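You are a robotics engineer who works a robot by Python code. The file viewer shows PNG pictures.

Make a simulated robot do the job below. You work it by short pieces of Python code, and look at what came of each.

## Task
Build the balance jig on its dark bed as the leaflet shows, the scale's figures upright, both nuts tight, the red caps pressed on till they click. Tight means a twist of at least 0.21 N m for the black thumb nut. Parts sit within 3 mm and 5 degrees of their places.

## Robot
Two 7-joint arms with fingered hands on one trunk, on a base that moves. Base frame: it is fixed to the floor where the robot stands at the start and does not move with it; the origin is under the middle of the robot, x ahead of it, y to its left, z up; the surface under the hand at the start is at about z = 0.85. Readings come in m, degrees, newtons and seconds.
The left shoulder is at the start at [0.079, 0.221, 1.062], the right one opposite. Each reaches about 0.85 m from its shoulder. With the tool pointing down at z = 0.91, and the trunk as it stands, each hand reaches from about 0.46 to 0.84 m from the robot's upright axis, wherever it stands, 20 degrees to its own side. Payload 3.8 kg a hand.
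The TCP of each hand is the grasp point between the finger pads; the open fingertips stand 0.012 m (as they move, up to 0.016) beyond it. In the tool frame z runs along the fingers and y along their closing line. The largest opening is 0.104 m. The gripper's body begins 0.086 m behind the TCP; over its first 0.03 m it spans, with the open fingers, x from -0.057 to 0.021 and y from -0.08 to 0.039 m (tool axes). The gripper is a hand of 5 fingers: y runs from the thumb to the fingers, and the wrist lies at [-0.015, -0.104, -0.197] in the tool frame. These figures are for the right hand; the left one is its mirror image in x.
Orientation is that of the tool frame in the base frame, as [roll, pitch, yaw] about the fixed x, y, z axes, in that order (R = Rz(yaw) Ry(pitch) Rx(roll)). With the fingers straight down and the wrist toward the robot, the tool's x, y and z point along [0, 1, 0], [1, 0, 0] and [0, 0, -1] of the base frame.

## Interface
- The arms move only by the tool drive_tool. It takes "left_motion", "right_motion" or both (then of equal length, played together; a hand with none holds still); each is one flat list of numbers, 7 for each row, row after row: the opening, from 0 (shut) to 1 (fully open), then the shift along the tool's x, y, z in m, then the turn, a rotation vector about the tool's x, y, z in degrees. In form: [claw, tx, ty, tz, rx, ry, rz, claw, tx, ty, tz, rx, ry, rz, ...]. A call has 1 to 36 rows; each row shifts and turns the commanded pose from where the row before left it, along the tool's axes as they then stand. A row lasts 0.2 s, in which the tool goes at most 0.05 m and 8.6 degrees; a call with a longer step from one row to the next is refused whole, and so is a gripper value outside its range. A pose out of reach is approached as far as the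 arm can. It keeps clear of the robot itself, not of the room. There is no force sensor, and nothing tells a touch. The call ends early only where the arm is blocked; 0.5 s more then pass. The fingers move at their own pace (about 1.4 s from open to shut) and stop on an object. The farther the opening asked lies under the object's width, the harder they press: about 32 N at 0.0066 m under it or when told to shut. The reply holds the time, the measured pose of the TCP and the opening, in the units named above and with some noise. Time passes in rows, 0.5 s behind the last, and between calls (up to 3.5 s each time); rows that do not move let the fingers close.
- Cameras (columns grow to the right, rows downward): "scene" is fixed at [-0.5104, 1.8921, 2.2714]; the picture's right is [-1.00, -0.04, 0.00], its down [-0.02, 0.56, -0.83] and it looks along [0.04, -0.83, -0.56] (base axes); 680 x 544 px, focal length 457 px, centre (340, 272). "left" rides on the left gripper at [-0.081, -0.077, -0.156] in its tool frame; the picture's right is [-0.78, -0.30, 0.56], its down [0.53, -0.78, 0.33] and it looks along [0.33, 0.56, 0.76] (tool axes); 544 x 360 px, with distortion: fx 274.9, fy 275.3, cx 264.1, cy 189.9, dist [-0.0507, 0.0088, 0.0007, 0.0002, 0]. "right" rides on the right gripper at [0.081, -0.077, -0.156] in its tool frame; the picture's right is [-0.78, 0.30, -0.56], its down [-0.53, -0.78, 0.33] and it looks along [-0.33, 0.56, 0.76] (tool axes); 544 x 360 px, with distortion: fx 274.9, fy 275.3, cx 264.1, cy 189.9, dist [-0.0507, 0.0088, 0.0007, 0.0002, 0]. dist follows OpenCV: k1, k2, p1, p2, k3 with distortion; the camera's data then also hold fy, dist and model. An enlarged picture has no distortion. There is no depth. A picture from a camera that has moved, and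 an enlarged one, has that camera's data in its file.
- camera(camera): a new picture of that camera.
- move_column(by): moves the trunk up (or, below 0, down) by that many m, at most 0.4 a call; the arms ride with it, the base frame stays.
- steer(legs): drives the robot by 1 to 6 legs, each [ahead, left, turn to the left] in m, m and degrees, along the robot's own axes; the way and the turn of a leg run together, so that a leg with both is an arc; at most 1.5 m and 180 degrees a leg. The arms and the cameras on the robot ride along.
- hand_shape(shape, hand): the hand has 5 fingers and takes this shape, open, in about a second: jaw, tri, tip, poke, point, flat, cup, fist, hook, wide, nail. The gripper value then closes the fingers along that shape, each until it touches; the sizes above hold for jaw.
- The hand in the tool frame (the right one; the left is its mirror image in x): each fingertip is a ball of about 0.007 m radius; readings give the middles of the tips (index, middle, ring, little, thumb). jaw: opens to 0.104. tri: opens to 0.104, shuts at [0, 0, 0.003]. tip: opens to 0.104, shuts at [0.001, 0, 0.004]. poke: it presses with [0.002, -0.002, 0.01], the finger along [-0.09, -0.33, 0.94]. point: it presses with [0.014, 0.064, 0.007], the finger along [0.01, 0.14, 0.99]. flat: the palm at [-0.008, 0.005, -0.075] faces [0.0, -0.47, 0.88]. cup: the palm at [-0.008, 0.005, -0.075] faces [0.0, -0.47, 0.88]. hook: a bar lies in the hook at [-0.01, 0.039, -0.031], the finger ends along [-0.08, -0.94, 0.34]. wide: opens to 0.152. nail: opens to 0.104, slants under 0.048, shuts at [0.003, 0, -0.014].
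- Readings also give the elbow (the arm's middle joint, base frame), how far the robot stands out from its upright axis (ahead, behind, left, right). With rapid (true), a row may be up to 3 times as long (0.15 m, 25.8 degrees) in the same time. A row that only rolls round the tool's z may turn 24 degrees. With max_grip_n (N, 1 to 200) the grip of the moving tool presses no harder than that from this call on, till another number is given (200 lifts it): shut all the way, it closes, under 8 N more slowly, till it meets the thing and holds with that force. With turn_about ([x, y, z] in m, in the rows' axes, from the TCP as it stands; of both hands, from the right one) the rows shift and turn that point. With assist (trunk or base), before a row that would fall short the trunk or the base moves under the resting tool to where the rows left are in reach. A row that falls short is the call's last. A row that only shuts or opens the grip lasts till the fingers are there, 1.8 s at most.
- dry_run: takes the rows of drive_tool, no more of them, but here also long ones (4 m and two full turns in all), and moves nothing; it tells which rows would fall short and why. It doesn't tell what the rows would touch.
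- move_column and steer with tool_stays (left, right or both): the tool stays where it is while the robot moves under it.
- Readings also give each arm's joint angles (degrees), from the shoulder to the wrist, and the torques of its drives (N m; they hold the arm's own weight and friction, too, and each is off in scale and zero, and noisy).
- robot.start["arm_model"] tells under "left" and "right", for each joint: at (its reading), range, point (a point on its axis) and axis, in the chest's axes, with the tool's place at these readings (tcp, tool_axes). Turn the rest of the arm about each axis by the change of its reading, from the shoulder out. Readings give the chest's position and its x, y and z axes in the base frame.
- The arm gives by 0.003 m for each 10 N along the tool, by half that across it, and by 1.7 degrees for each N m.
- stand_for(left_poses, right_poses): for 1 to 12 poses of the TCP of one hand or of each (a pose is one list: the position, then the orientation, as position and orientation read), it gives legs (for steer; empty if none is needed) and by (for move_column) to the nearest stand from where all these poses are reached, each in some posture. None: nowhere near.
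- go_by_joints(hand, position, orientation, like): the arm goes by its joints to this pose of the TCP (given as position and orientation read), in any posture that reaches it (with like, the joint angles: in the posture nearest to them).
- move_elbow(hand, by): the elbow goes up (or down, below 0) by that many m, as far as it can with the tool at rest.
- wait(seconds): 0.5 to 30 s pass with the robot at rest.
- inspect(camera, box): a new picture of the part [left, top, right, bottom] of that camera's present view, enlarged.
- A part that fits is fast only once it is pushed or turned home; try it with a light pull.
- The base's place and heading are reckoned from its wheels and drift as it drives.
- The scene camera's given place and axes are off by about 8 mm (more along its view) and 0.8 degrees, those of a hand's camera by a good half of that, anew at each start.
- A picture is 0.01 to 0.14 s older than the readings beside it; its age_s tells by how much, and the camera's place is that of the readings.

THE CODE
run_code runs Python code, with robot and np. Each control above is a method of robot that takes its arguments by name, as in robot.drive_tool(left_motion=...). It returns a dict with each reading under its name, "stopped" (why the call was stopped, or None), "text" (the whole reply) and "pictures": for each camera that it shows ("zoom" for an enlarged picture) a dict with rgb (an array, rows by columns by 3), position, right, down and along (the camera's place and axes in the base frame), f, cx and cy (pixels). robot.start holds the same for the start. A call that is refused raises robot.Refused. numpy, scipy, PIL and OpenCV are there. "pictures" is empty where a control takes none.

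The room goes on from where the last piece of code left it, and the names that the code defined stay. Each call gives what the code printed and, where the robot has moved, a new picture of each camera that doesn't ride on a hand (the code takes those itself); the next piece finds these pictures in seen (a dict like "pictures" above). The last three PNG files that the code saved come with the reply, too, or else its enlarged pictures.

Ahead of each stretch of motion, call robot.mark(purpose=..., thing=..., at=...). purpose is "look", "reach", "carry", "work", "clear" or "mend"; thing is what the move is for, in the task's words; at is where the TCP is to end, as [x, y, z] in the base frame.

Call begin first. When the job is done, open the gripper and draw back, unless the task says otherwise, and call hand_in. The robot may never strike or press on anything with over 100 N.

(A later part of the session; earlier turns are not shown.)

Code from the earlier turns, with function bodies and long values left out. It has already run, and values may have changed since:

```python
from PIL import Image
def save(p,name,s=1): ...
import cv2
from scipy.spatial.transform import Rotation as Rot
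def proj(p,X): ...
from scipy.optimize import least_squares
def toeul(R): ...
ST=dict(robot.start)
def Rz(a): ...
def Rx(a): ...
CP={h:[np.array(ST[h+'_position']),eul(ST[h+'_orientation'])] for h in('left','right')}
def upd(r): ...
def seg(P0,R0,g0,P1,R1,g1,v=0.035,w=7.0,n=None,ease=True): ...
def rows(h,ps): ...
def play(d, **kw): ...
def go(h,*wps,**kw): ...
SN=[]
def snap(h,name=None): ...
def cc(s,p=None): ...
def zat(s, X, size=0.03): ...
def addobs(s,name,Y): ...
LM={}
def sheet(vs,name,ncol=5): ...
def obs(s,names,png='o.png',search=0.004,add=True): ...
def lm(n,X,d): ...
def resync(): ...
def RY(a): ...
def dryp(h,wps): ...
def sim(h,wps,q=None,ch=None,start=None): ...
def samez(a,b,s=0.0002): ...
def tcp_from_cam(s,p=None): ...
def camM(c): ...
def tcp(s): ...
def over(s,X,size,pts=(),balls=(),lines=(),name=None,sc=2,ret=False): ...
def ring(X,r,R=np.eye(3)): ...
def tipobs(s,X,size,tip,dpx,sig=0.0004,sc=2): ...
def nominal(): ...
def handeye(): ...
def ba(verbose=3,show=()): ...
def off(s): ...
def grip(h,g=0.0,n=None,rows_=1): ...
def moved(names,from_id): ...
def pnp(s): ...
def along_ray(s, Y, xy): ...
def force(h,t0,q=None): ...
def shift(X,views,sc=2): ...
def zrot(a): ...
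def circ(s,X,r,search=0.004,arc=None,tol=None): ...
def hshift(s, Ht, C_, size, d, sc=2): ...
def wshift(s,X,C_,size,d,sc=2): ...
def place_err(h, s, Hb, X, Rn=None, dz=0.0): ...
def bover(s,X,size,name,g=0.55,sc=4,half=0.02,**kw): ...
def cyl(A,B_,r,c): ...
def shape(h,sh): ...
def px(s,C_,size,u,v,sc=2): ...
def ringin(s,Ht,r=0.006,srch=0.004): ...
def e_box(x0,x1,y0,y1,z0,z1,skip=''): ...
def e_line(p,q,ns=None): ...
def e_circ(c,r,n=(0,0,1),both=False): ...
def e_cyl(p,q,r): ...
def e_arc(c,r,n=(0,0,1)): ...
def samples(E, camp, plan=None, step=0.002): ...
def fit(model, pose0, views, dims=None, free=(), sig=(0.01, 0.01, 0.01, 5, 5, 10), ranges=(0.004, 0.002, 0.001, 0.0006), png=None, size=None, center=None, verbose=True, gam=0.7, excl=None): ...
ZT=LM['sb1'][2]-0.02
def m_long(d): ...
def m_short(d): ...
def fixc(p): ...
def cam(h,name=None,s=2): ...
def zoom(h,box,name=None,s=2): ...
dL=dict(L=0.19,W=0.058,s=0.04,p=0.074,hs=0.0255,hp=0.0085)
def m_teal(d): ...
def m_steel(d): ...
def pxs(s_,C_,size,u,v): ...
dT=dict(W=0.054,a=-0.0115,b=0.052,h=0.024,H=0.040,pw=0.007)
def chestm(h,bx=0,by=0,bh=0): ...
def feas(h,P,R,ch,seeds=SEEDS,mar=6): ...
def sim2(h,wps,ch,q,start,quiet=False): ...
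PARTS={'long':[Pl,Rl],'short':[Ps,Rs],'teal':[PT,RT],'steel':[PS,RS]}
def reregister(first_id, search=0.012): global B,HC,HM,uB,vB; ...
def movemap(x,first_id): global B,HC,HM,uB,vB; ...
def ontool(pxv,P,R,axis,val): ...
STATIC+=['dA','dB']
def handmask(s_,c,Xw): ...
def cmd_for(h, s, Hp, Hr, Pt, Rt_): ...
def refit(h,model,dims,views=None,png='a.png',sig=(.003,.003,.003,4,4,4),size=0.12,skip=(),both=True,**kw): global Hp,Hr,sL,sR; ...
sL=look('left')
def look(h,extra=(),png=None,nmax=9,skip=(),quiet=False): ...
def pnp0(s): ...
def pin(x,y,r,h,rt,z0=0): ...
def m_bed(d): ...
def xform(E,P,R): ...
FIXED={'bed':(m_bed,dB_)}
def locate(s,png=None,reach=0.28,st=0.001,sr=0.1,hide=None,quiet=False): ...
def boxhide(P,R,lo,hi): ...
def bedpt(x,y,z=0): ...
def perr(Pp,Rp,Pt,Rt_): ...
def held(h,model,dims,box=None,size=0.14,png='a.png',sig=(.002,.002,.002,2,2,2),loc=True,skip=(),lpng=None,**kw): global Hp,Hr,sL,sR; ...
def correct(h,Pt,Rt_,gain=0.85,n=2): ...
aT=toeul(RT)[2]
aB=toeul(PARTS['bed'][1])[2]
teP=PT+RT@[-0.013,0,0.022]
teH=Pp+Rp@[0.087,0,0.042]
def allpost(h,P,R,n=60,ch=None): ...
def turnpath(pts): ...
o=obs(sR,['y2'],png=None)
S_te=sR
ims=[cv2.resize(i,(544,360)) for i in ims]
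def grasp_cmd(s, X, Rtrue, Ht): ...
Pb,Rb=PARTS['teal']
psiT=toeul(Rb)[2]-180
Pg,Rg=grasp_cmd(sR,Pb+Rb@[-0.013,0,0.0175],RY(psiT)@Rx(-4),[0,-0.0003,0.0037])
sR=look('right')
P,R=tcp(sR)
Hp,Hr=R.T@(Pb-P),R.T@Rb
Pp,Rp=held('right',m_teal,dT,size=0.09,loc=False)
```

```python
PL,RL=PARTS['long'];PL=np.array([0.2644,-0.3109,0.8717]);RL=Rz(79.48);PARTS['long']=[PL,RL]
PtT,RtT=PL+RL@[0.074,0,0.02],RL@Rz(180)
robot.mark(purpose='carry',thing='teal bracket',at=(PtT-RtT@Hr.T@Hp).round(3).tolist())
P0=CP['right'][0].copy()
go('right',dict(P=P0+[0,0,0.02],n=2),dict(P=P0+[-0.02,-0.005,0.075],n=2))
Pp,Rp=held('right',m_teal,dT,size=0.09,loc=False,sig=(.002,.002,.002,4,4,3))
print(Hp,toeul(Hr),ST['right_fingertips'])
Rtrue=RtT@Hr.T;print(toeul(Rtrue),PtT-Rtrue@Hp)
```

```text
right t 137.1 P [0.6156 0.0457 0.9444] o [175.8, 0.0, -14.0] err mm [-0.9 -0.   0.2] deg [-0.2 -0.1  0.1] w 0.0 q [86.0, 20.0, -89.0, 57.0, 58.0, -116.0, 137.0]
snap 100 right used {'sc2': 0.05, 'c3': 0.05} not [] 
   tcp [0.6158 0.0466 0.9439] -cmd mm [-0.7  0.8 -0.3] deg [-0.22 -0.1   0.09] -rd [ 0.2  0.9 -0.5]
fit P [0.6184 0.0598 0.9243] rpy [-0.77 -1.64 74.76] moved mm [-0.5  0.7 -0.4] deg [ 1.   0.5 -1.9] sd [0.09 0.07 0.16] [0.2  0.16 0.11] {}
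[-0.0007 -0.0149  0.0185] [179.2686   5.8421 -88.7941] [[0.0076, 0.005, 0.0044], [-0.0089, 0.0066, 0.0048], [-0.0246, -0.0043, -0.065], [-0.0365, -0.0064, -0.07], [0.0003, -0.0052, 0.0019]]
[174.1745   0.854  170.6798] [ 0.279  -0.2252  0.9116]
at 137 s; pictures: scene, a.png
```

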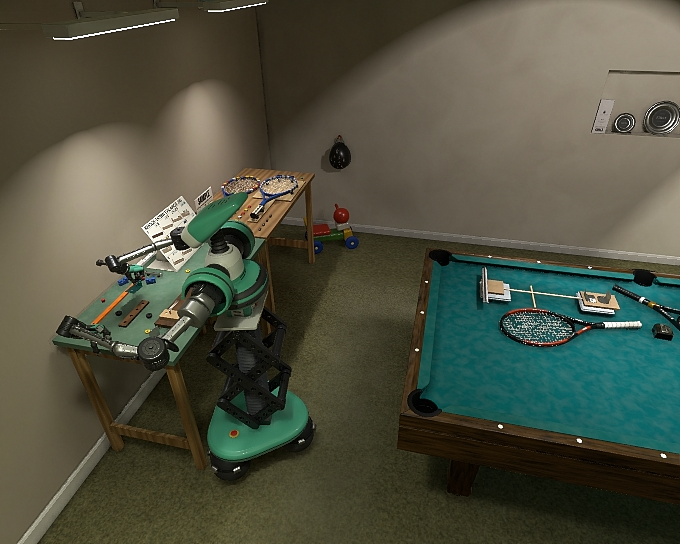

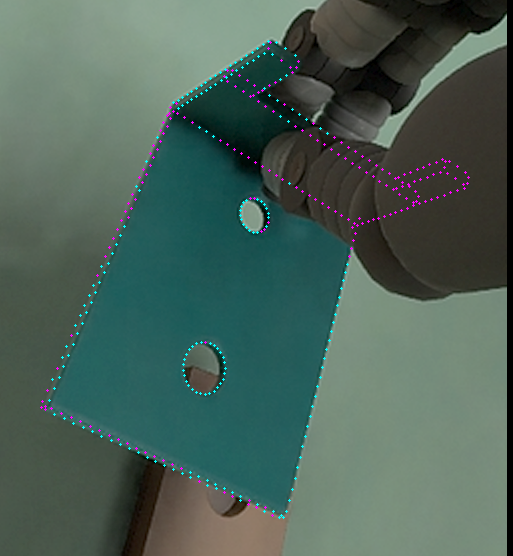

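```python
FIXED['long']=(m_long,dL)
def turnto(h,P1,R1,a0,a1,mid=None,n=None,v=0.045,w=8.0):
    # way points from the present pose to (P1,R1), the yaw going from a0 to a1 (may be over 180 degrees)
    P0,R0=CP[h];T0=RY(a0).T@R0;T1=RY(a1).T@R1;rv=Rot.from_matrix(T0.T@T1).as_rotvec()
    pts=[P0]+[np.array(m,float) for m in (mid or [])]+[np.array(P1,float)]
    from scipy.interpolate import PchipInterpolator
    L=np.r_[0,np.cumsum([np.linalg.norm(b-a) for a,b in zip(pts[:-1],pts[1:])])];f=PchipInterpolator(L/L[-1],np.array(pts))
    n=n or int(np.ceil(max(L[-1]/v*1.12,np.hypot(a1-a0,np.degrees(np.linalg.norm(rv)))/w*1.06)))
    s=np.arange(1,n+1)/n;s=0.88*s+0.12*(0.5-0.5*np.cos(np.pi*s))
    return [(f(t),RY(a0+(a1-a0)*t)@T0@Rot.from_rotvec(rv*t).as_matrix(),t) for t in s]
def withg(ps,g0,g1=None,t1=0.7):
    g1=g0 if g1 is None else g1
    return [(P,R,g0+(g1-g0)*min(1,t/t1)) for P,R,t in ps]
Pn,Rn=cmd_for('right',sR,Hp,Hr,PtT+[0,0,0.033],RtT);Pn=Pn+[0.001,-0.0015,0]
ps=withg(turnto('right',Pn+[0,0,0.018],Rn,-104,80.7,mid=[[0.45,-0.06,0.975]]),0)
ps+=seg(ps[-1][0],ps[-1][1],0,Pn,Rn,0,n=2)
print(len(ps),robot.dry_run(right_motion=rows('right',ps))['text'][:200])
play({'right':ps})
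boxT=([-0.0145,-0.027,0],[0.052,0.027,0.004])
Pp,Rp=held('right',m_teal,dT,box=boxT,size=0.09,sig=(.002,.002,.002,3,3,3),lpng='l.png')
perr(Pp,Rp,PtT,RtT);print(Hp,toeul(Hr),ST['right_fingertips'])
```

```text
27 every row is in reach
right fingertips at the last pose, as now bent (base frame): [[0.273, -0.22, 0.942], [0.289, -0.223, 0.943], [0.302, -0.242, 1.011], [0.313, -0.246, 1.016], [0.279, -0.233, 0.943
right t 142.8 P [ 0.2797 -0.2293  0.9449] o [174.4, 0.6, 170.7] err mm [-1.1 -1.7 -0. ] deg [0.  0.4 0.1] w 0.0 q [104.0, 116.0, -109.0, 95.0, 127.0, -89.0, -104.0]
  located: tcp [ 0.2786 -0.2273  0.9444] shift [ 0.2 -0.  -0.2] -cmd [-2.2  0.2 -0.5] deg [0.06 0.36 0.17] 5 tiles
fit P [ 0.2777 -0.2403  0.9241] rpy [ -2.04   0.61 -93.91] moved mm [ 0.3  0.  -0.5] deg [1.  1.7 6.5] sd [0.09 0.05 0.14] [0.17 0.12 0.1 ] {}
ERR mm [-0.2 -2.1 32.4] deg [0.86 1.95 6.62]
[-0.001  -0.0148  0.019 ] [176.805    4.9533 -95.3432] [[0.0136, 0.0042, 0.0034], [-0.0089, 0.0066, 0.0048], [-0.0246, -0.0043, -0.065], [-0.0365, -0.0064, -0.07], [0.0003, -0.0052, 0.0019]]
at 143 s; pictures: scene, l.png, a.png
```

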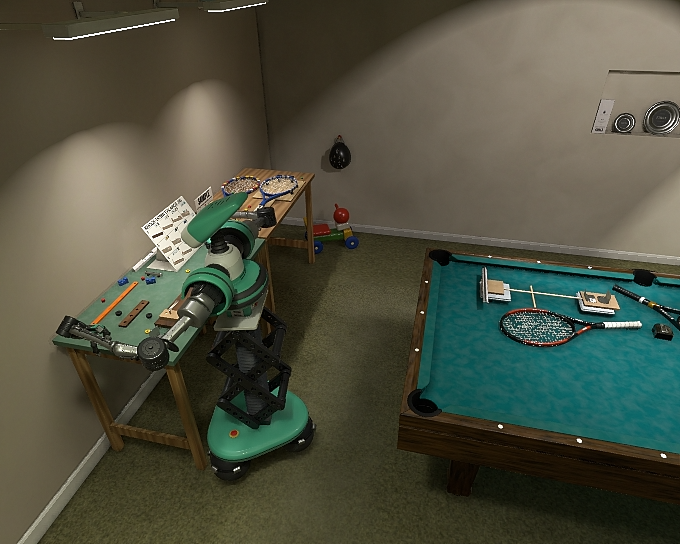

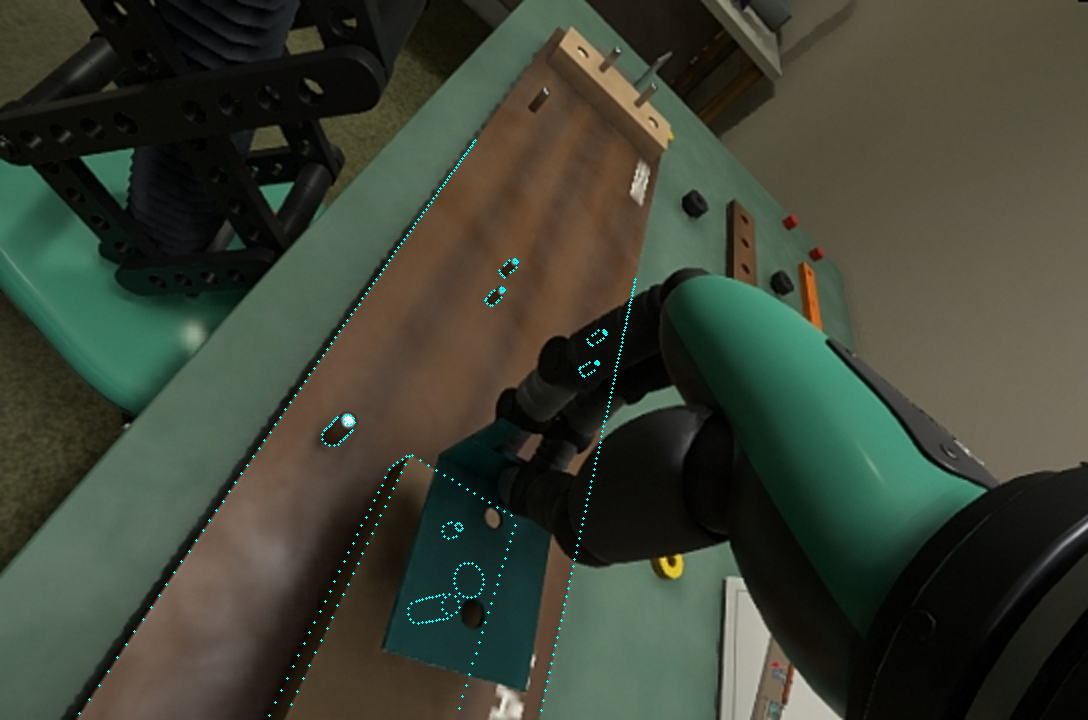

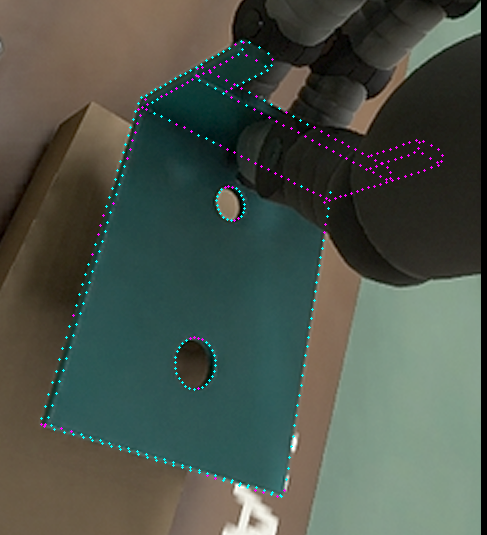

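```python
for i in range(2):
    upd(robot.wait(seconds=0.5));print(ST['time'],ST['right_fingertips'],ST['right_width'])
    Pp,Rp=held('right',m_teal,dT,box=boxT,size=0.09,sig=(.002,.002,.002,3,3,3))
    print(Hp,toeul(Hr))
t=zoom('right',[225,150,345,260]);save(t,'z.png',2)
```

```text
143.3 [[0.0123, 0.005, 0.0033], [-0.0089, 0.0066, 0.0048], [-0.0246, -0.0043, -0.065], [-0.0365, -0.0064, -0.07], [0.0003, -0.0052, 0.0019]] 0.0
  located: tcp [ 0.2785 -0.2275  0.9443] shift [ 0.2 -0.2 -0. ] -cmd [-2.3  0.1 -0.6] deg [0.01 0.33 0.12] 5 tiles
fit P [ 0.2776 -0.2406  0.9242] rpy [ -1.58   0.83 -93.73] moved mm [-0.  -0.2  0.2] deg [ 0.2 -0.4  0.2] sd [0.1  0.05 0.16] [0.2  0.13 0.11] {}
[-0.001  -0.015   0.0188] [177.2133   4.679  -95.5707]
143.8 [[0.0097, 0.0061, 0.0033], [-0.0076, 0.0059, 0.003], [-0.0246, -0.0043, -0.065], [-0.0365, -0.0064, -0.07], [0.0003, -0.0052, 0.0019]] 0.0
  located: tcp [ 0.2786 -0.2274  0.9444] shift [ 0.1 -0.1 -0.1] -cmd [-2.2  0.1 -0.6] deg [0.01 0.3  0.11] 5 tiles
fit P [ 0.2772 -0.2405  0.9247] rpy [ -0.12   1.06 -98.78] moved mm [-0.5  0.   0.5] deg [ 0.1 -1.4 -5.1] sd [0.09 0.05 0.15] [0.2  0.12 0.1 ] {}
[-0.0005 -0.015   0.0183] [179.132    4.5353 -90.5104]
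at 144 s; pictures: scene, a.png, z.png
```

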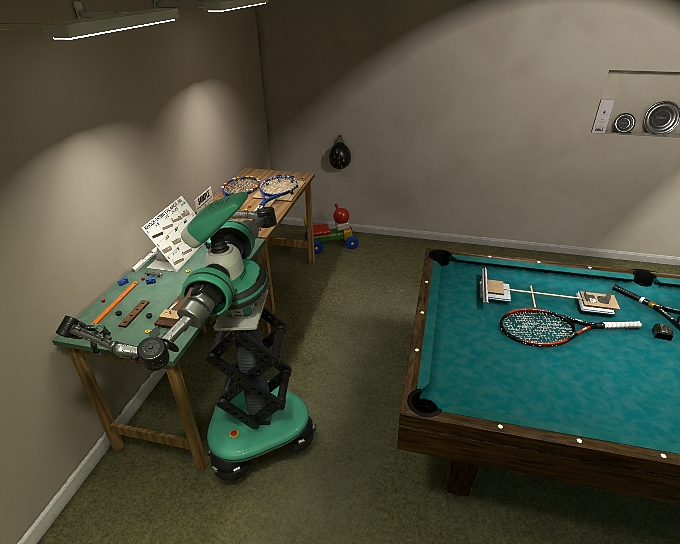

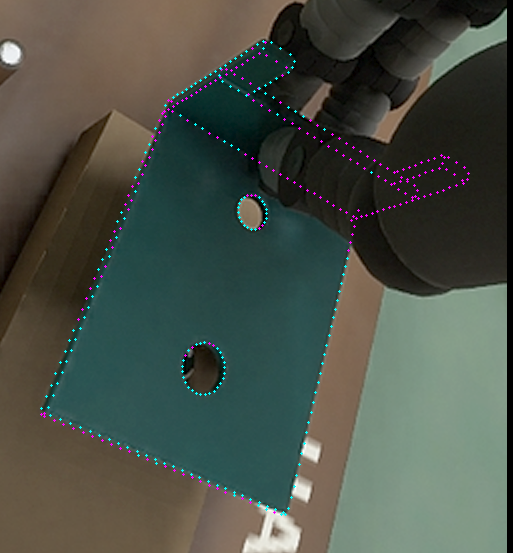

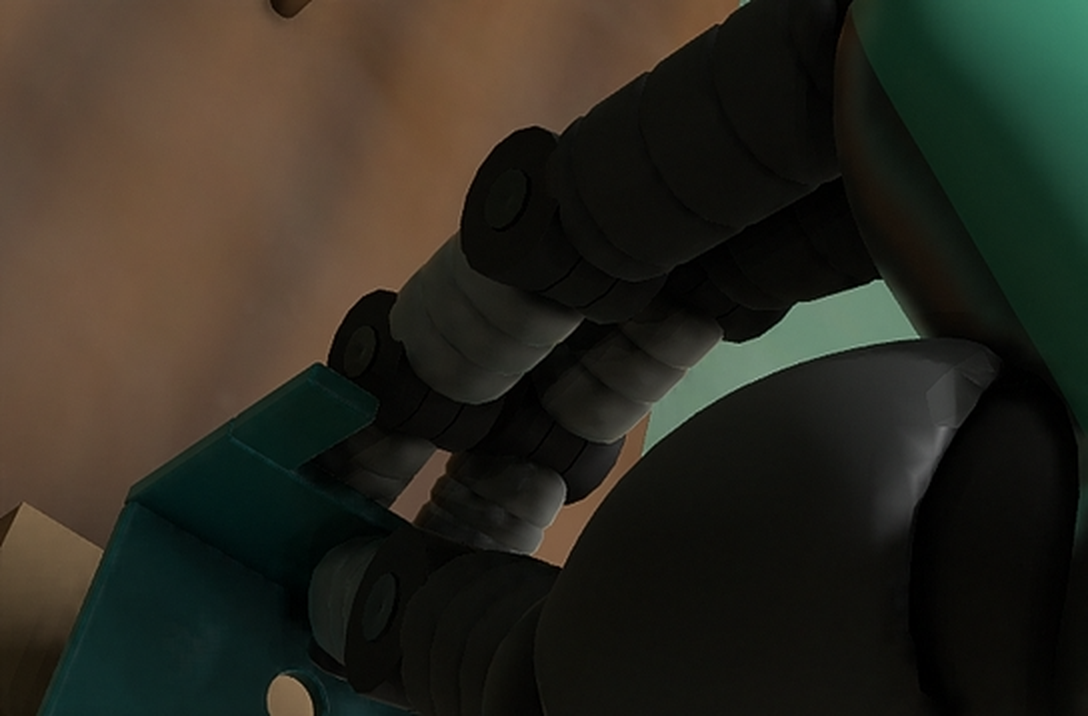

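```python
grip('right',0,14);print(ST['right_fingertips'])
for i in range(3):
    Pp,Rp=held('right',m_teal,dT,box=boxT,size=0.09,sig=(.002,.002,.002,3,3,3))
    print(Hp,toeul(Hr))
    if i<2: upd(robot.wait(seconds=0.5));print(ST['time'],ST['right_fingertips'],ST['right_width'])
perr(Pp,Rp,PtT,RtT)
```

```text
right t 144.5 P [ 0.2795 -0.2293  0.9449] o [174.4, 0.6, 170.6] err mm [-1.3 -1.7 -0. ] deg [0.  0.4 0. ] w 0.0 q [104.0, 116.0, -109.0, 95.0, 127.0, -89.0, -104.0]
[[0.0097, 0.0061, 0.0033], [-0.0096, 0.0041, 0.002], [-0.0246, -0.0043, -0.065], [-0.0365, -0.0064, -0.07], [0.0043, -0.0057, 0.0031]]
  located: tcp [ 0.2786 -0.2276  0.9444] shift [ 0.1 -0.2 -0.1] -cmd [-2.2 -0.  -0.5] deg [0.02 0.31 0.11] 5 tiles
fit P [ 0.2779 -0.2394  0.9247] rpy [  0.44   2.86 -98.87] moved mm [ 0.7  1.2 -0.1] deg [ 1.7 -0.8 -0.1] sd [0.24 0.13 0.31] [0.43 0.39 0.28] {}
[-0.001  -0.0137  0.0185] [179.7033   2.7467 -90.4035]
145.0 [[0.0082, 0.0079, 0.0034], [-0.0079, 0.0036, 0.0017], [-0.0246, -0.0043, -0.065], [-0.0365, -0.0064, -0.07], [0.0043, -0.0057, 0.0031]] 0.0
  located: tcp [ 0.2786 -0.2275  0.9444] shift [ 0.2 -0.2 -0.1] -cmd [-2.2  0.1 -0.6] deg [0.01 0.26 0.11] 5 tiles
fit P [ 0.2791 -0.239   0.9253] rpy [ -0.87   3.8  -99.79] moved mm [1.2 0.4 0.7] deg [ 1.2  1.2 -0.8] sd [0.29 0.13 0.38] [0.49 0.55 0.29] {}
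[-0.0021 -0.013   0.0179] [178.44     1.8124 -89.4644]
145.6 [[0.0082, 0.0079, 0.0034], [-0.0095, 0.0043, 0.0021], [-0.0246, -0.0043, -0.065], [-0.0365, -0.0064, -0.07], [0.0031, -0.0067, 0.0032]] 0.0002
  located: tcp [ 0.2785 -0.2275  0.9444] shift [ 0.2 -0.2 -0.1] -cmd [-2.2  0.1 -0.6] deg [0.01 0.25 0.11] 5 tiles
fit P [ 0.2797 -0.2389  0.925 ] rpy [ -2.84   3.75 -99.75] moved mm [ 0.7  0.  -0.3] deg [0.3 2.  0.2] sd [0.27 0.11 0.34] [0.37 0.39 0.26] {}
[-0.0028 -0.013   0.0182] [176.4586   1.8717 -89.5013]
ERR mm [ 1.8 -0.8 33.3] deg [4.19 2.14 0.86]
at 146 s; pictures: scene, a.png
```

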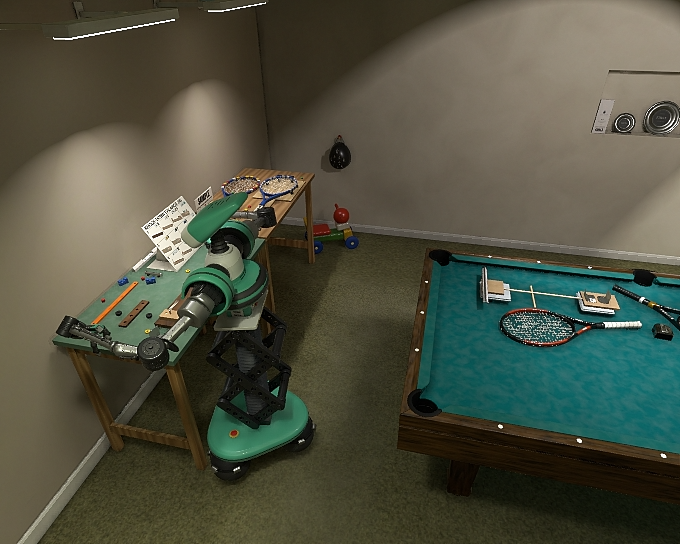

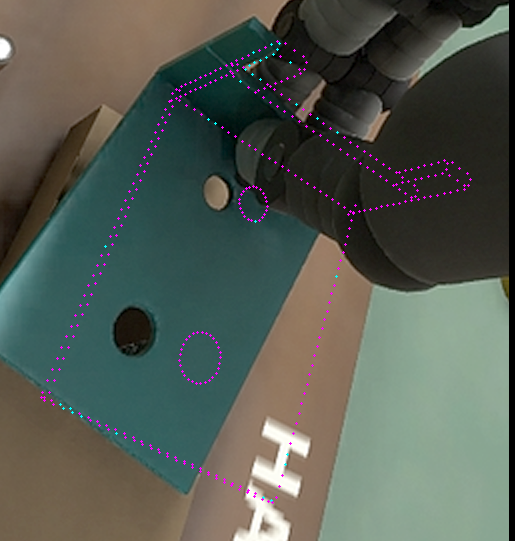

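```python
def pnp_part(s,C_,size,pts,pose0,sc=2,sig=(.005,.005,.003,10,10,15)):
    # pts: [(part xyz,(u,v) in the over() picture)]
    c=cc(s,zat(s,C_,size));X=np.array([p for p,_ in pts],float);uv=(np.array([q for _,q in pts],float)+.5)/sc-.5
    w0=np.r_[1/np.array(sig[:3]),1/np.radians(sig[3:])]
    un=lambda x:(pose0[0]+x[:3],Rot.from_rotvec(x[3:]).as_matrix()@pose0[1])
    so=least_squares(lambda x:np.r_[(proj(c,X@un(x)[1].T+un(x)[0])-uv).ravel(),x*w0],np.zeros(6),x_scale=1e-3);print('res px',np.abs(so.fun[:-6]).max().round(2))
    return un(so.x)
sR=look('right',quiet=True);locate(sR,hide=boxhide(Pp,Rp,[-0.03,-0.04,0],[0.06,0.04,0.004]))
C_=Pp+Rp@[0.018,0,0.005]
over(sR,C_,0.11,name='a.png');print(ST['time'],robot.camera(camera='right')['text'][:900])
```

```text
located: tcp [ 0.2786 -0.2275  0.9443] shift [ 0.2 -0.2 -0.2] -cmd [-2.2  0.1 -0.6] deg [0.02 0.26 0.11] 5 tiles
145.6 taken
at 146 s; pictures: a.png
```

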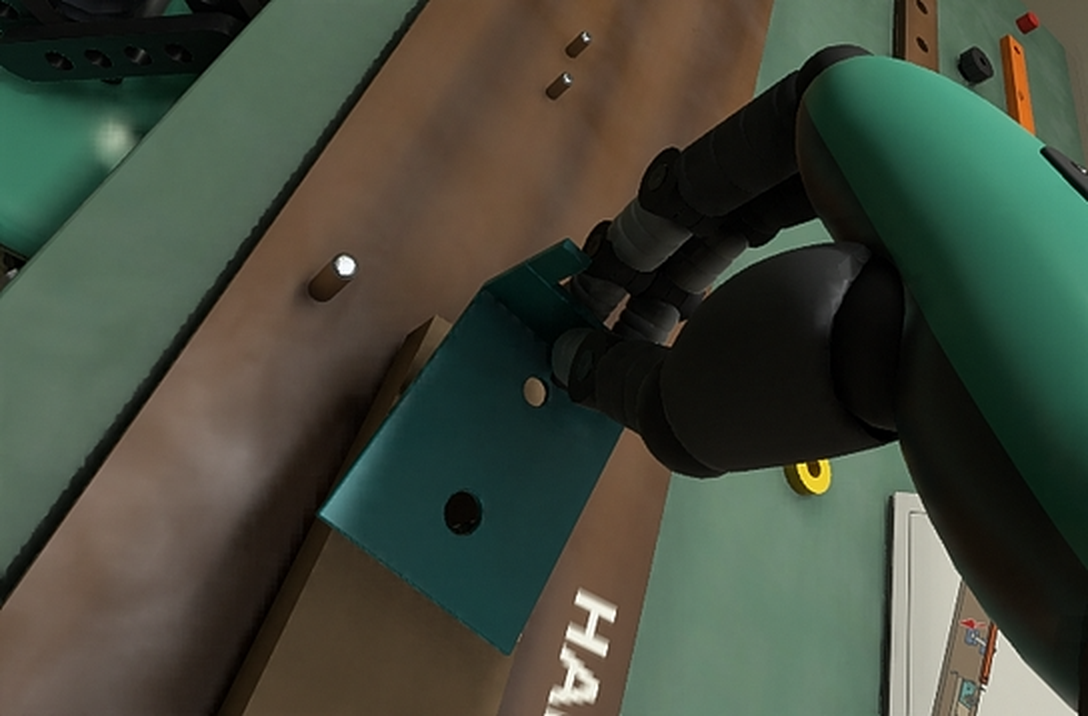

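```python
p0=pnp_part(sR,C_,0.11,[([0,0,.003],(536,392)),([.034,0,.003],(463,513)),([.052,-.027,.003],(317,514)),([.052,.027,.003],(509,654)),([-.0145,-.027,.04],(569,239))],(Pp,Rp))
perr(*p0,PtT,RtT)
Pp,Rp,_=fit(m_teal,p0,[sR],dT,sig=(.003,.003,.003,4,4,4),png='a.png',excl=handmask,size=0.09)
perr(Pp,Rp,PtT,RtT);P,R=tcp(sR);Hp,Hr=R.T@(Pp-P),R.T@Rp;print(Hp,toeul(Hr))
print('stud hole bottom',Pp+Rp@[0.034,0,0],'stud top',PL+RL@[0.04,0,0.0455])
```

```text
res px 0.9
ERR mm [-6.   0.2 30.9] deg [ 6.25  1.25 -9.3 ]
fit P [ 0.2721 -0.238   0.9225] rpy [  -2.63    5.06 -110.25] moved mm [ 0.2  0.  -0.2] deg [-0.7  0.  -0.3] sd [0.09 0.06 0.17] [0.23 0.16 0.1 ] {}
ERR mm [-5.8  0.2 30.8] deg [ 5.58  1.19 -9.6 ]
[ 0.0049 -0.0134  0.0205] [177.7168   0.5958 -79.0315]
stud hole bottom [ 0.2604 -0.2697  0.9195] stud top [ 0.2717 -0.2716  0.9172]
at 146 s; pictures: a.png
```

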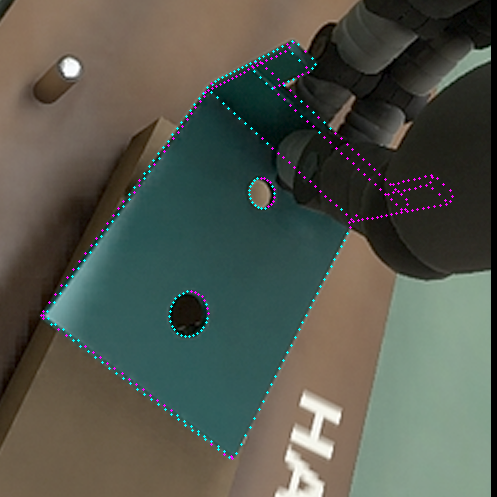

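```python
ims=[]
for s in SN[-5:]:
    P,R=tcp(s);a,b,_=fit(m_teal,(P+R@Hp,R@Hr),[s],dT,sig=(.004,.004,.003,5,5,8),ranges=(0.006,0.004,0.002,0.001,0.0006),png='t.png',excl=handmask,size=0.09,verbose=False)
    print(s['id'],s['t'],(R.T@(a-P)*1000).round(1),toeul(R.T@b).round(1),'hole',a+b@[0.034,0,0],s['tips'][[0,1,4]].tolist());ims.append(cv2.resize(np.array(Image.open('t.png')),(400,400)))
Image.fromarray(np.hstack(ims[:4])).save('a.png')
```

```text
103 143.8 [  1.1 -15.1  19.4] [-177.6    0.9  -74. ] hole [ 0.2612 -0.2709  0.9208] [[0.0097, 0.0061, 0.0033], [-0.0076, 0.0059, 0.003], [0.0003, -0.0052, 0.0019]]
104 144.5 [  5.2 -14.1  20.2] [178.4   2.9 -79.6] hole [ 0.2603 -0.2706  0.9213] [[0.0097, 0.0061, 0.0033], [-0.0096, 0.0041, 0.002], [0.0043, -0.0057, 0.0031]]
105 145.0 [  6.1 -13.3  20.7] [178.3   0.6 -76.4] hole [ 0.2579 -0.2689  0.9194] [[0.0082, 0.0079, 0.0034], [-0.0079, 0.0036, 0.0017], [0.0043, -0.0057, 0.0031]]
106 145.6 [  4.9 -13.4  20.5] [177.6   0.2 -79.1] hole [ 0.2605 -0.2697  0.9194] [[0.0082, 0.0079, 0.0034], [-0.0095, 0.0043, 0.0021], [0.0031, -0.0067, 0.0032]]
107 145.6 [  4.9 -13.4  20.6] [177.8   0.5 -79.1] hole [ 0.2605 -0.2697  0.9194] [[0.0082, 0.0079, 0.0034], [-0.0095, 0.0043, 0.0021], [0.0031, -0.0067, 0.0032]]
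at 146 s; pictures: t.png, a.png
```

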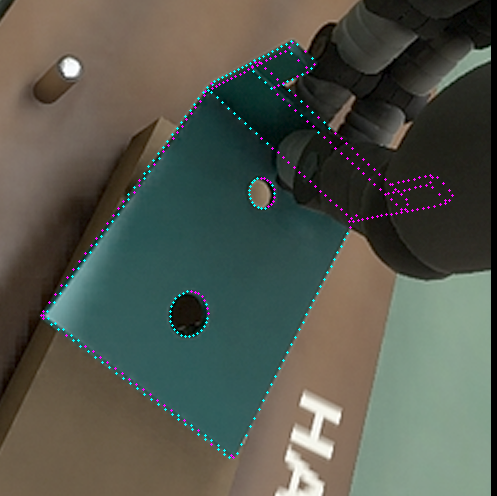

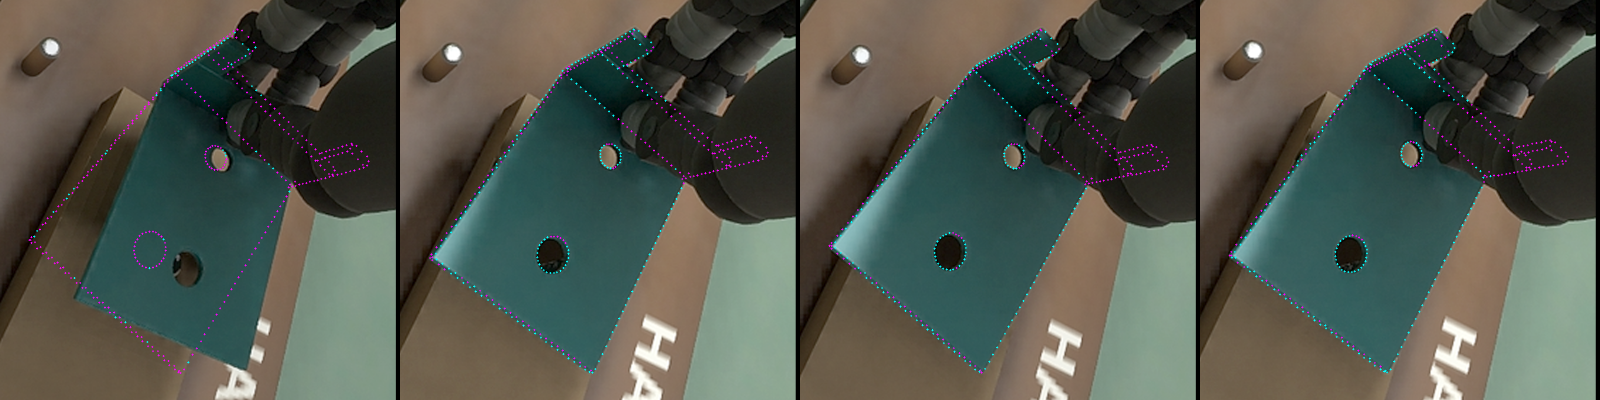

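```python
def hole_err(Pp,Rp,Pt,Rt_,pts):
    for n,p in pts.items(): print('  ',n,'err mm',((Pp+Rp@np.array(p)-Pt-Rt_@np.array(p))*1000).round(1))
BH={'stud':[0.034,0,0],'pin':[0,0,0]}
WR=(0.005,0.003,0.002,0.001,0.0006)
Pn,Rn=cmd_for('right',sR,Hp,Hr,PtT+[0,0,0.029],RtT);print(Pn-CP['right'][0]);dryp('right',[(Pn,Rn),(Pn-[0,0,0.03],Rn)])
go('right',dict(P=Pn,R=Rn,n=3))
Pp,Rp=held('right',m_teal,dT,box=boxT,size=0.09,sig=(.003,.003,.002,4,4,6),ranges=WR)
perr(Pp,Rp,PtT,RtT);hole_err(Pp,Rp,PtT,RtT,BH);print(Hp,toeul(Hr),ST['right_fingertips'])
```

```text
[ 0.0033  0.0028 -0.0029]
right every row is in reach
right 
right t 146.6 P [ 0.2826 -0.2253  0.9434] o [179.9, 2.3, 180.0] err mm [-1.5 -0.5  1.3] deg [-0.1  0.3 -0.4] w 0.0001 q [103.0, 114.0, -107.0, 99.0, 122.0, -90.0, -108.0]
  located: tcp [ 0.283  -0.2241  0.9428] shift [ 0.3 -0.1 -0.2] -cmd [-1.1  0.7  0.7] deg [-0.04  0.23 -0.14] 5 tiles
fit P [ 0.2799 -0.2377  0.9221] rpy [ -1.51   0.37 -94.45] moved mm [ 0.9 -0.2 -0. ] deg [0.6 1.5 6.3] sd [0.09 0.05 0.16] [0.21 0.14 0.1 ] {}
ERR mm [ 2.   0.4 30.4] deg [0.56 1.45 6.07]
   stud err mm [ 5.6 -0.1 30.2]
   pin err mm [ 2.   0.4 30.4]
[ 0.004  -0.0137  0.0206] [176.1023  -0.041  -85.2972] [[0.0085, 0.0061, 0.0039], [-0.0077, 0.0054, 0.0026], [-0.0246, -0.0043, -0.065], [-0.0365, -0.0064, -0.07], [0.0026, -0.0063, 0.0028]]
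at 147 s; pictures: scene, a.png
```

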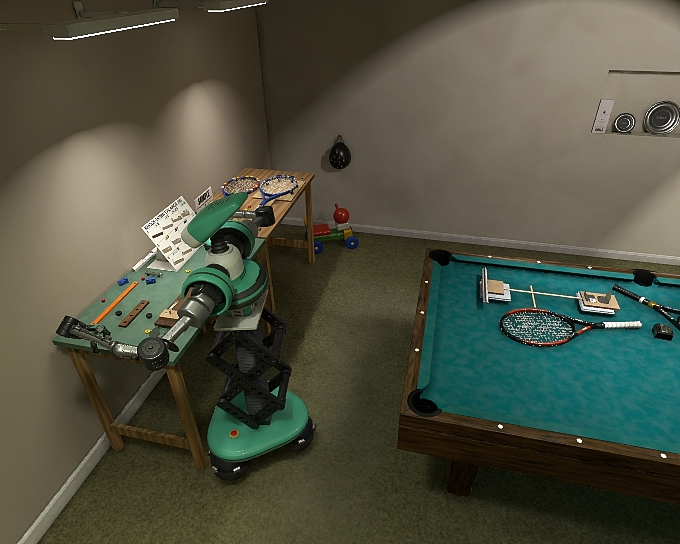

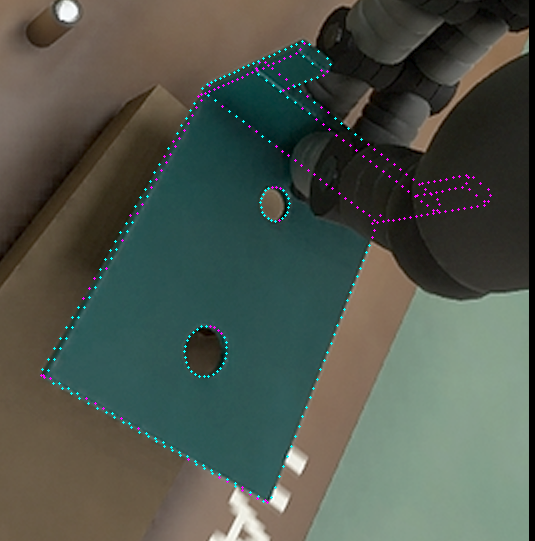

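```python
def track(h,model,dims,box,size,Pt,Rt_,pts,png='a.png',sig=(.003,.003,.002,4,4,6),ranges=WR):
    global Hp,Hr,sL,sR
    s=look(h,quiet=True);P,R=tcp(s);locate(s,hide=boxhide(P+R@Hp,R@Hr,*box),quiet=True);P,R=tcp(s)
    Pp,Rp,_=fit(model,(P+R@Hp,R@Hr),[s],dims,sig=sig,ranges=ranges,png=png,excl=handmask,size=size,verbose=False);Hp,Hr=R.T@(Pp-P),R.T@Rp
    if h=='left': sL=s
    else: sR=s
    print('t',ST['time'],'in hand',(Hp*1000).round(1),toeul(Hr).round(1),'tips',(np.array(ST[h+'_fingertips'])[[0,1,4]]*1000).round(1).tolist(),'w',ST[h+'_width'])
    perr(Pp,Rp,Pt,Rt_);hole_err(Pp,Rp,Pt,Rt_,pts);return Pp,Rp
grip('right',0,6)
for i in range(3):
    Pp,Rp=track('right',m_teal,dT,boxT,0.09,PtT,RtT,BH,png='a%d.png'%i)
    if i<2: upd(robot.wait(seconds=0.5))
```

```text
right t 147.3 P [ 0.2825 -0.2252  0.9431] o [179.8, 2.5, -179.8] err mm [-1.6 -0.4  1. ] deg [ 0.   0.1 -0.2] w 0.0001 q [103.0, 114.0, -107.0, 99.0, 122.0, -90.0, -108.0]
t 147.3 in hand [  0.9 -14.4  21.1] [172.5   0.6 -95.8] tips [[7.6, 4.9, 3.8], [-9.4, 7.0, 4.0], [-2.2, -7.0, 2.9]] w 0.0001
ERR mm [ 5.1 -0.1 29.6] deg [-0.45  5.14 16.51]
   stud err mm [14.9 -0.5 29.9]
   pin err mm [ 5.1 -0.1 29.6]
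t 147.8 in hand [  1.5 -14.   20.8] [172.4  -0.2 -94.6] tips [[9.0, 5.6, 2.7], [-9.4, 7.0, 4.0], [-2.2, -7.0, 2.9]] w 0.0001
ERR mm [ 4.5  0.1 29.8] deg [ 0.46  5.15 15.41]
   stud err mm [13.6 -0.4 29.7]
   pin err mm [ 4.5  0.1 29.8]
t 148.3 in hand [  1.6 -14.1  20.6] [172.7  -0.2 -94.4] tips [[9.0, 5.6, 2.7], [-9.4, 7.0, 4.0], [-1.5, -8.9, 3.3]] w 0.0007
ERR mm [ 4.3 -0.1 30. ] deg [ 0.47  4.86 15.16]
   stud err mm [13.3 -0.5 29.9]
   pin err mm [ 4.3 -0.1 30. ]
at 148 s; pictures: scene, a0.png, a1.png, a2.png
```

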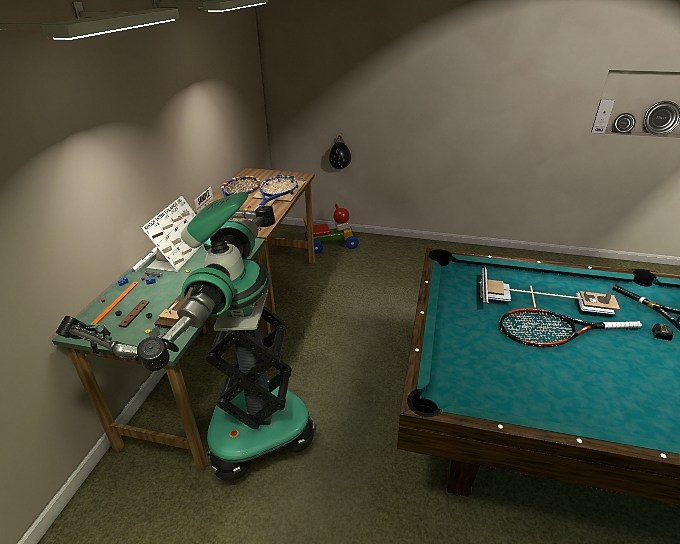

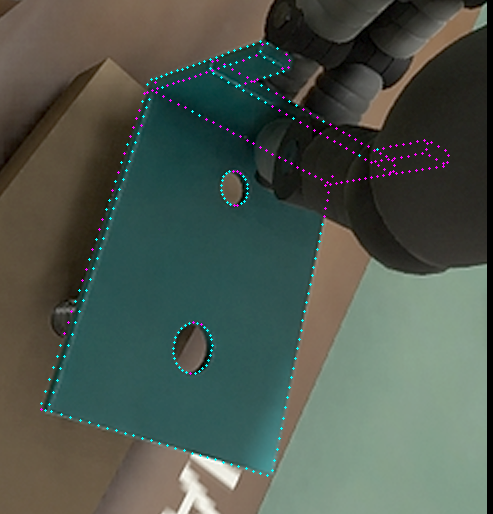

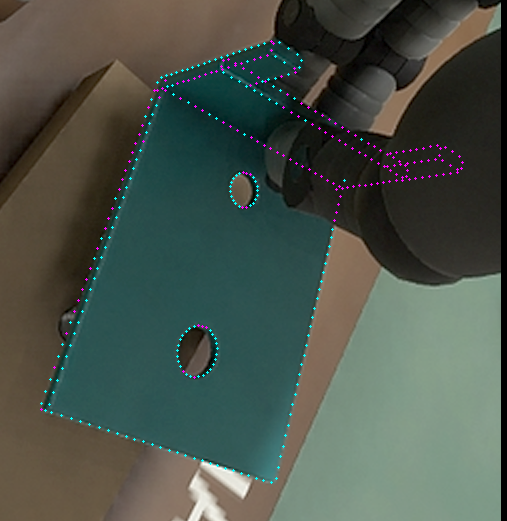

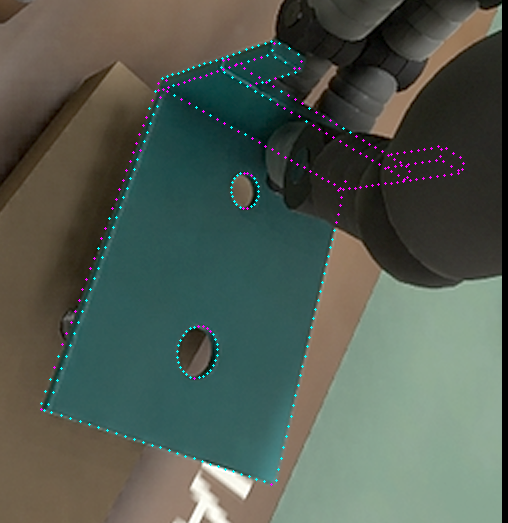

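```python
Pn,Rn=cmd_for('right',sR,Hp,Hr,PtT+[0,0,0.029],RtT);print(Pn-CP['right'][0]);dryp('right',[(Pn,Rn),(Pn-[0,0,0.03],Rn)])
go('right',dict(P=Pn,R=Rn,n=3))
Pp,Rp=track('right',m_teal,dT,boxT,0.09,PtT,RtT,BH)
```

```text
[-0.0024 -0.0002 -0.001 ]
right every row is in reach
right 
right t 149.4 P [ 0.2815 -0.225   0.9416] o [179.6, 7.4, 165.4] err mm [-0.2  0.   0.5] deg [0.1 0.1 0.2] w 0.0 q [104.0, 123.0, -106.0, 106.0, 121.0, -80.0, -100.0]
t 149.4 in hand [  2.2 -13.4  21.3] [172.5  -1.7 -92.5] tips [[9.0, 5.6, 2.7], [-9.4, 7.0, 4.0], [-0.9, -8.1, 3.2]] w 0.0
ERR mm [-0.1  1.4 28.6] deg [ 1.63 -0.3  -1.36]
   stud err mm [-0.9  1.6 27.6]
   pin err mm [-0.1  1.4 28.6]
at 149 s; pictures: scene, a.png
```

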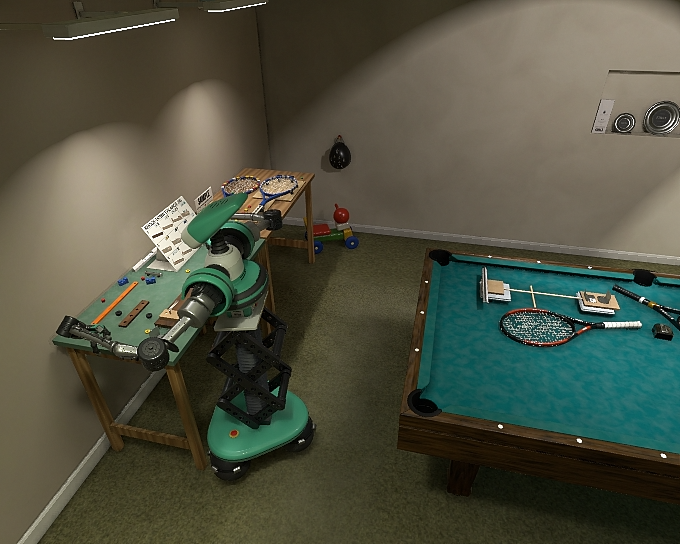

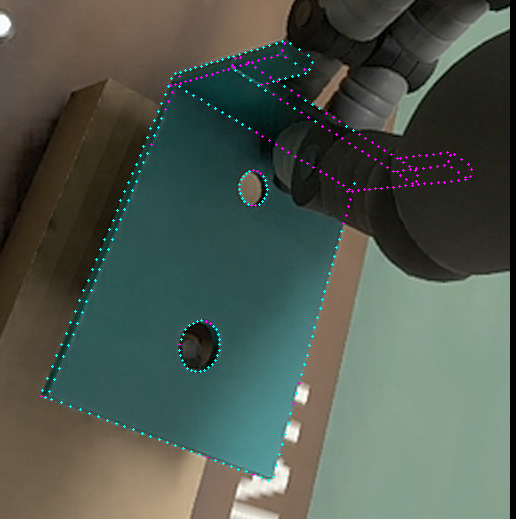

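```python
P0=CP['right'][0]+[0.0008,-0.0016,0]
go('right',dict(P=P0,n=1),dict(P=P0-[0,0,0.001],n=1),dict(P=P0-[0,0,0.009],n=2))
Pp,Rp=track('right',m_teal,dT,boxT,0.09,PtT,RtT,BH)
```

```text
right t 150.6 P [ 0.2833 -0.2257  0.9326] o [179.6, 7.4, 165.4] err mm [0.8 0.9 0.5] deg [0.1 0.1 0.2] w 0.0005 q [104.0, 123.0, -108.0, 105.0, 121.0, -79.0, -102.0]
t 150.6 in hand [  2.2 -15.4  19. ] [173.9   7.1 -91.9] tips [[9.1, 8.0, 3.9], [-9.4, 7.0, 4.0], [0.8, -6.6, 2.6]] w 0.0005
ERR mm [ 0.2 -1.5 21.4] deg [-7.15  0.13 -2.94]
   stud err mm [-1.5 -0.9 25.5]
   pin err mm [ 0.2 -1.5 21.4]
at 151 s; pictures: scene, a.png
```

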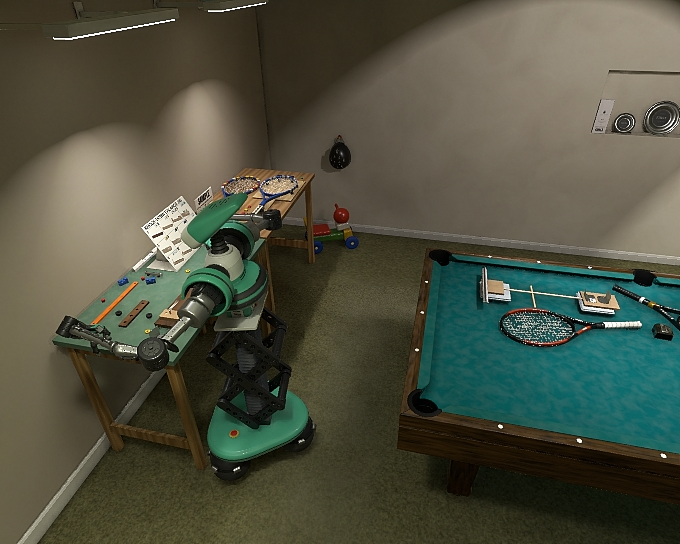

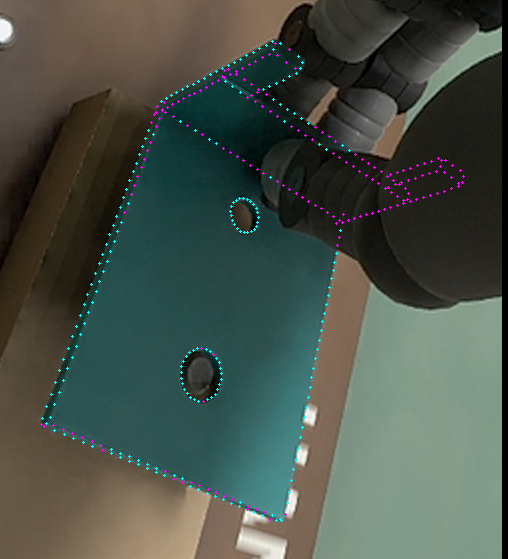

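```python
go('right',dict(d=[0.0022,0.0012,0],n=2))
Pp,Rp=track('right',m_teal,dT,boxT,0.09,PtT,RtT,BH)
```

```text
right t 151.4 P [ 0.2838 -0.2258  0.9331] o [179.6, 7.3, 165.4] err mm [-0.9 -0.4  1. ] deg [0.1 0.2 0.2] w 0.0005 q [104.0, 122.0, -108.0, 104.0, 121.0, -78.0, -101.0]
t 151.4 in hand [  2.7 -14.   20.4] [173.7   1.6 -90.5] tips [[9.1, 8.0, 3.9], [-9.4, 7.0, 4.0], [0.8, -6.6, 2.6]] w 0.0005
ERR mm [ 2.5 -0.1 20. ] deg [-1.53 -0.81 -3.75]
   stud err mm [ 0.3  0.4 20.8]
   pin err mm [ 2.5 -0.1 20. ]
at 151 s; pictures: scene, a.png
```

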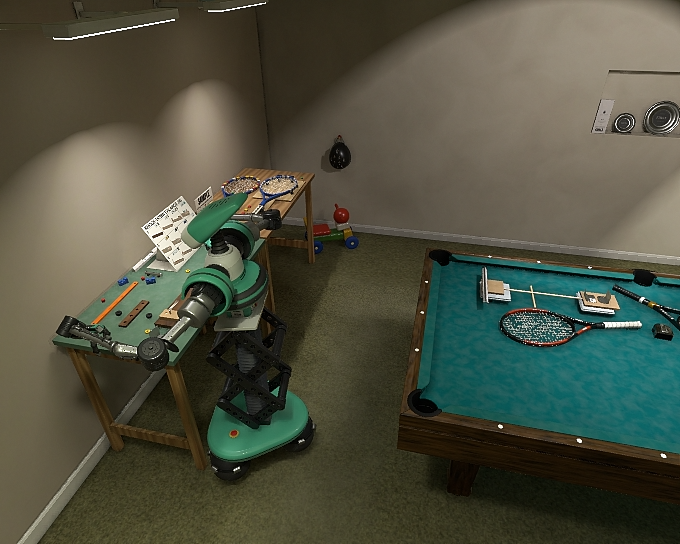

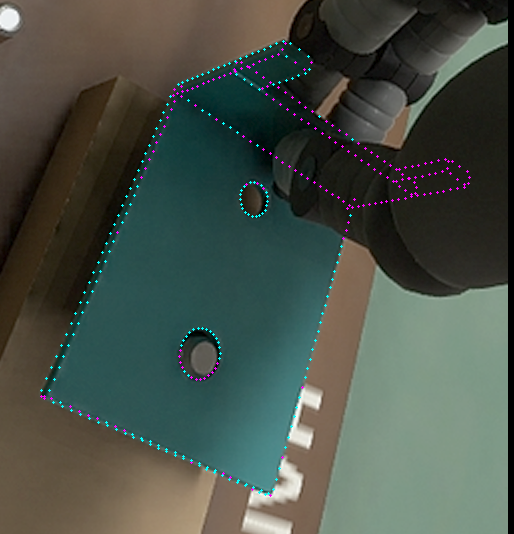

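```python
Pn,Rn=cmd_for('right',sR,Hp,Hr,PtT+[0,0,0.0105],RtT);print(Pn-CP['right'][0])
go('right',dict(P=Pn,R=Rn,n=3))
Pp,Rp=track('right',m_teal,dT,boxT,0.09,PtT,RtT,BH)
```

```text
[-0.0031 -0.0002 -0.0092]
right t 152.3 P [ 0.2804 -0.2256  0.9235] o [178.1, 6.5, 168.7] err mm [-1.3  0.1  0.7] deg [ 0.2 -0.2 -0.1] w 0.0005 q [104.0, 120.0, -110.0, 102.0, 123.0, -81.0, -106.0]
t 152.3 in hand [  2.7 -14.2  20.2] [173.8   1.7 -90.6] tips [[9.1, 8.0, 3.9], [-9.4, 7.0, 4.0], [0.8, -6.6, 2.6]] w 0.0005
ERR mm [-0.5  0.5 10.2] deg [ 0.12 -0.34 -0.09]
   stud err mm [-0.5  0.5 10.1]
   pin err mm [-0.5  0.5 10.2]
at 152 s; pictures: scene, a.png
```

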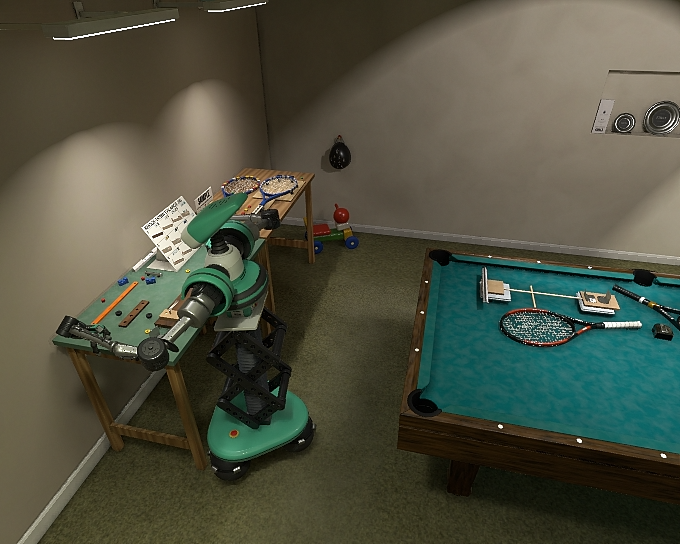

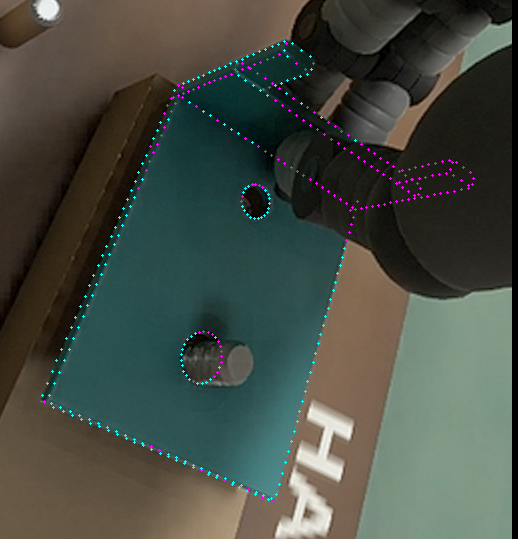

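```python
go('right',dict(d=[0.0005,-0.0005,-0.0115],n=3))
Pp,Rp=track('right',m_teal,dT,boxT,0.09,PtT,RtT,BH)
```

```text
right t 153.3 P [ 0.2829 -0.2249  0.9136] o [178.1, 6.5, 168.7] err mm [0.7 1.3 2.3] deg [ 0.2 -0.2 -0.1] w 0.0 q [104.0, 120.0, -112.0, 101.0, 123.0, -79.0, -107.0]
t 153.3 in hand [  3.6 -14.5  20.2] [172.9   2.2 -89.4] tips [[10.0, 6.1, 4.2], [-8.3, 5.3, 3.9], [0.3, -8.3, 2.6]] w 0.0
ERR mm [-0.1  0.5 -0.2] deg [-0.14  0.63 -1.22]
   stud err mm [-0.8  0.7 -0.1]
   pin err mm [-0.1  0.5 -0.2]
at 153 s; pictures: scene, a.png
```

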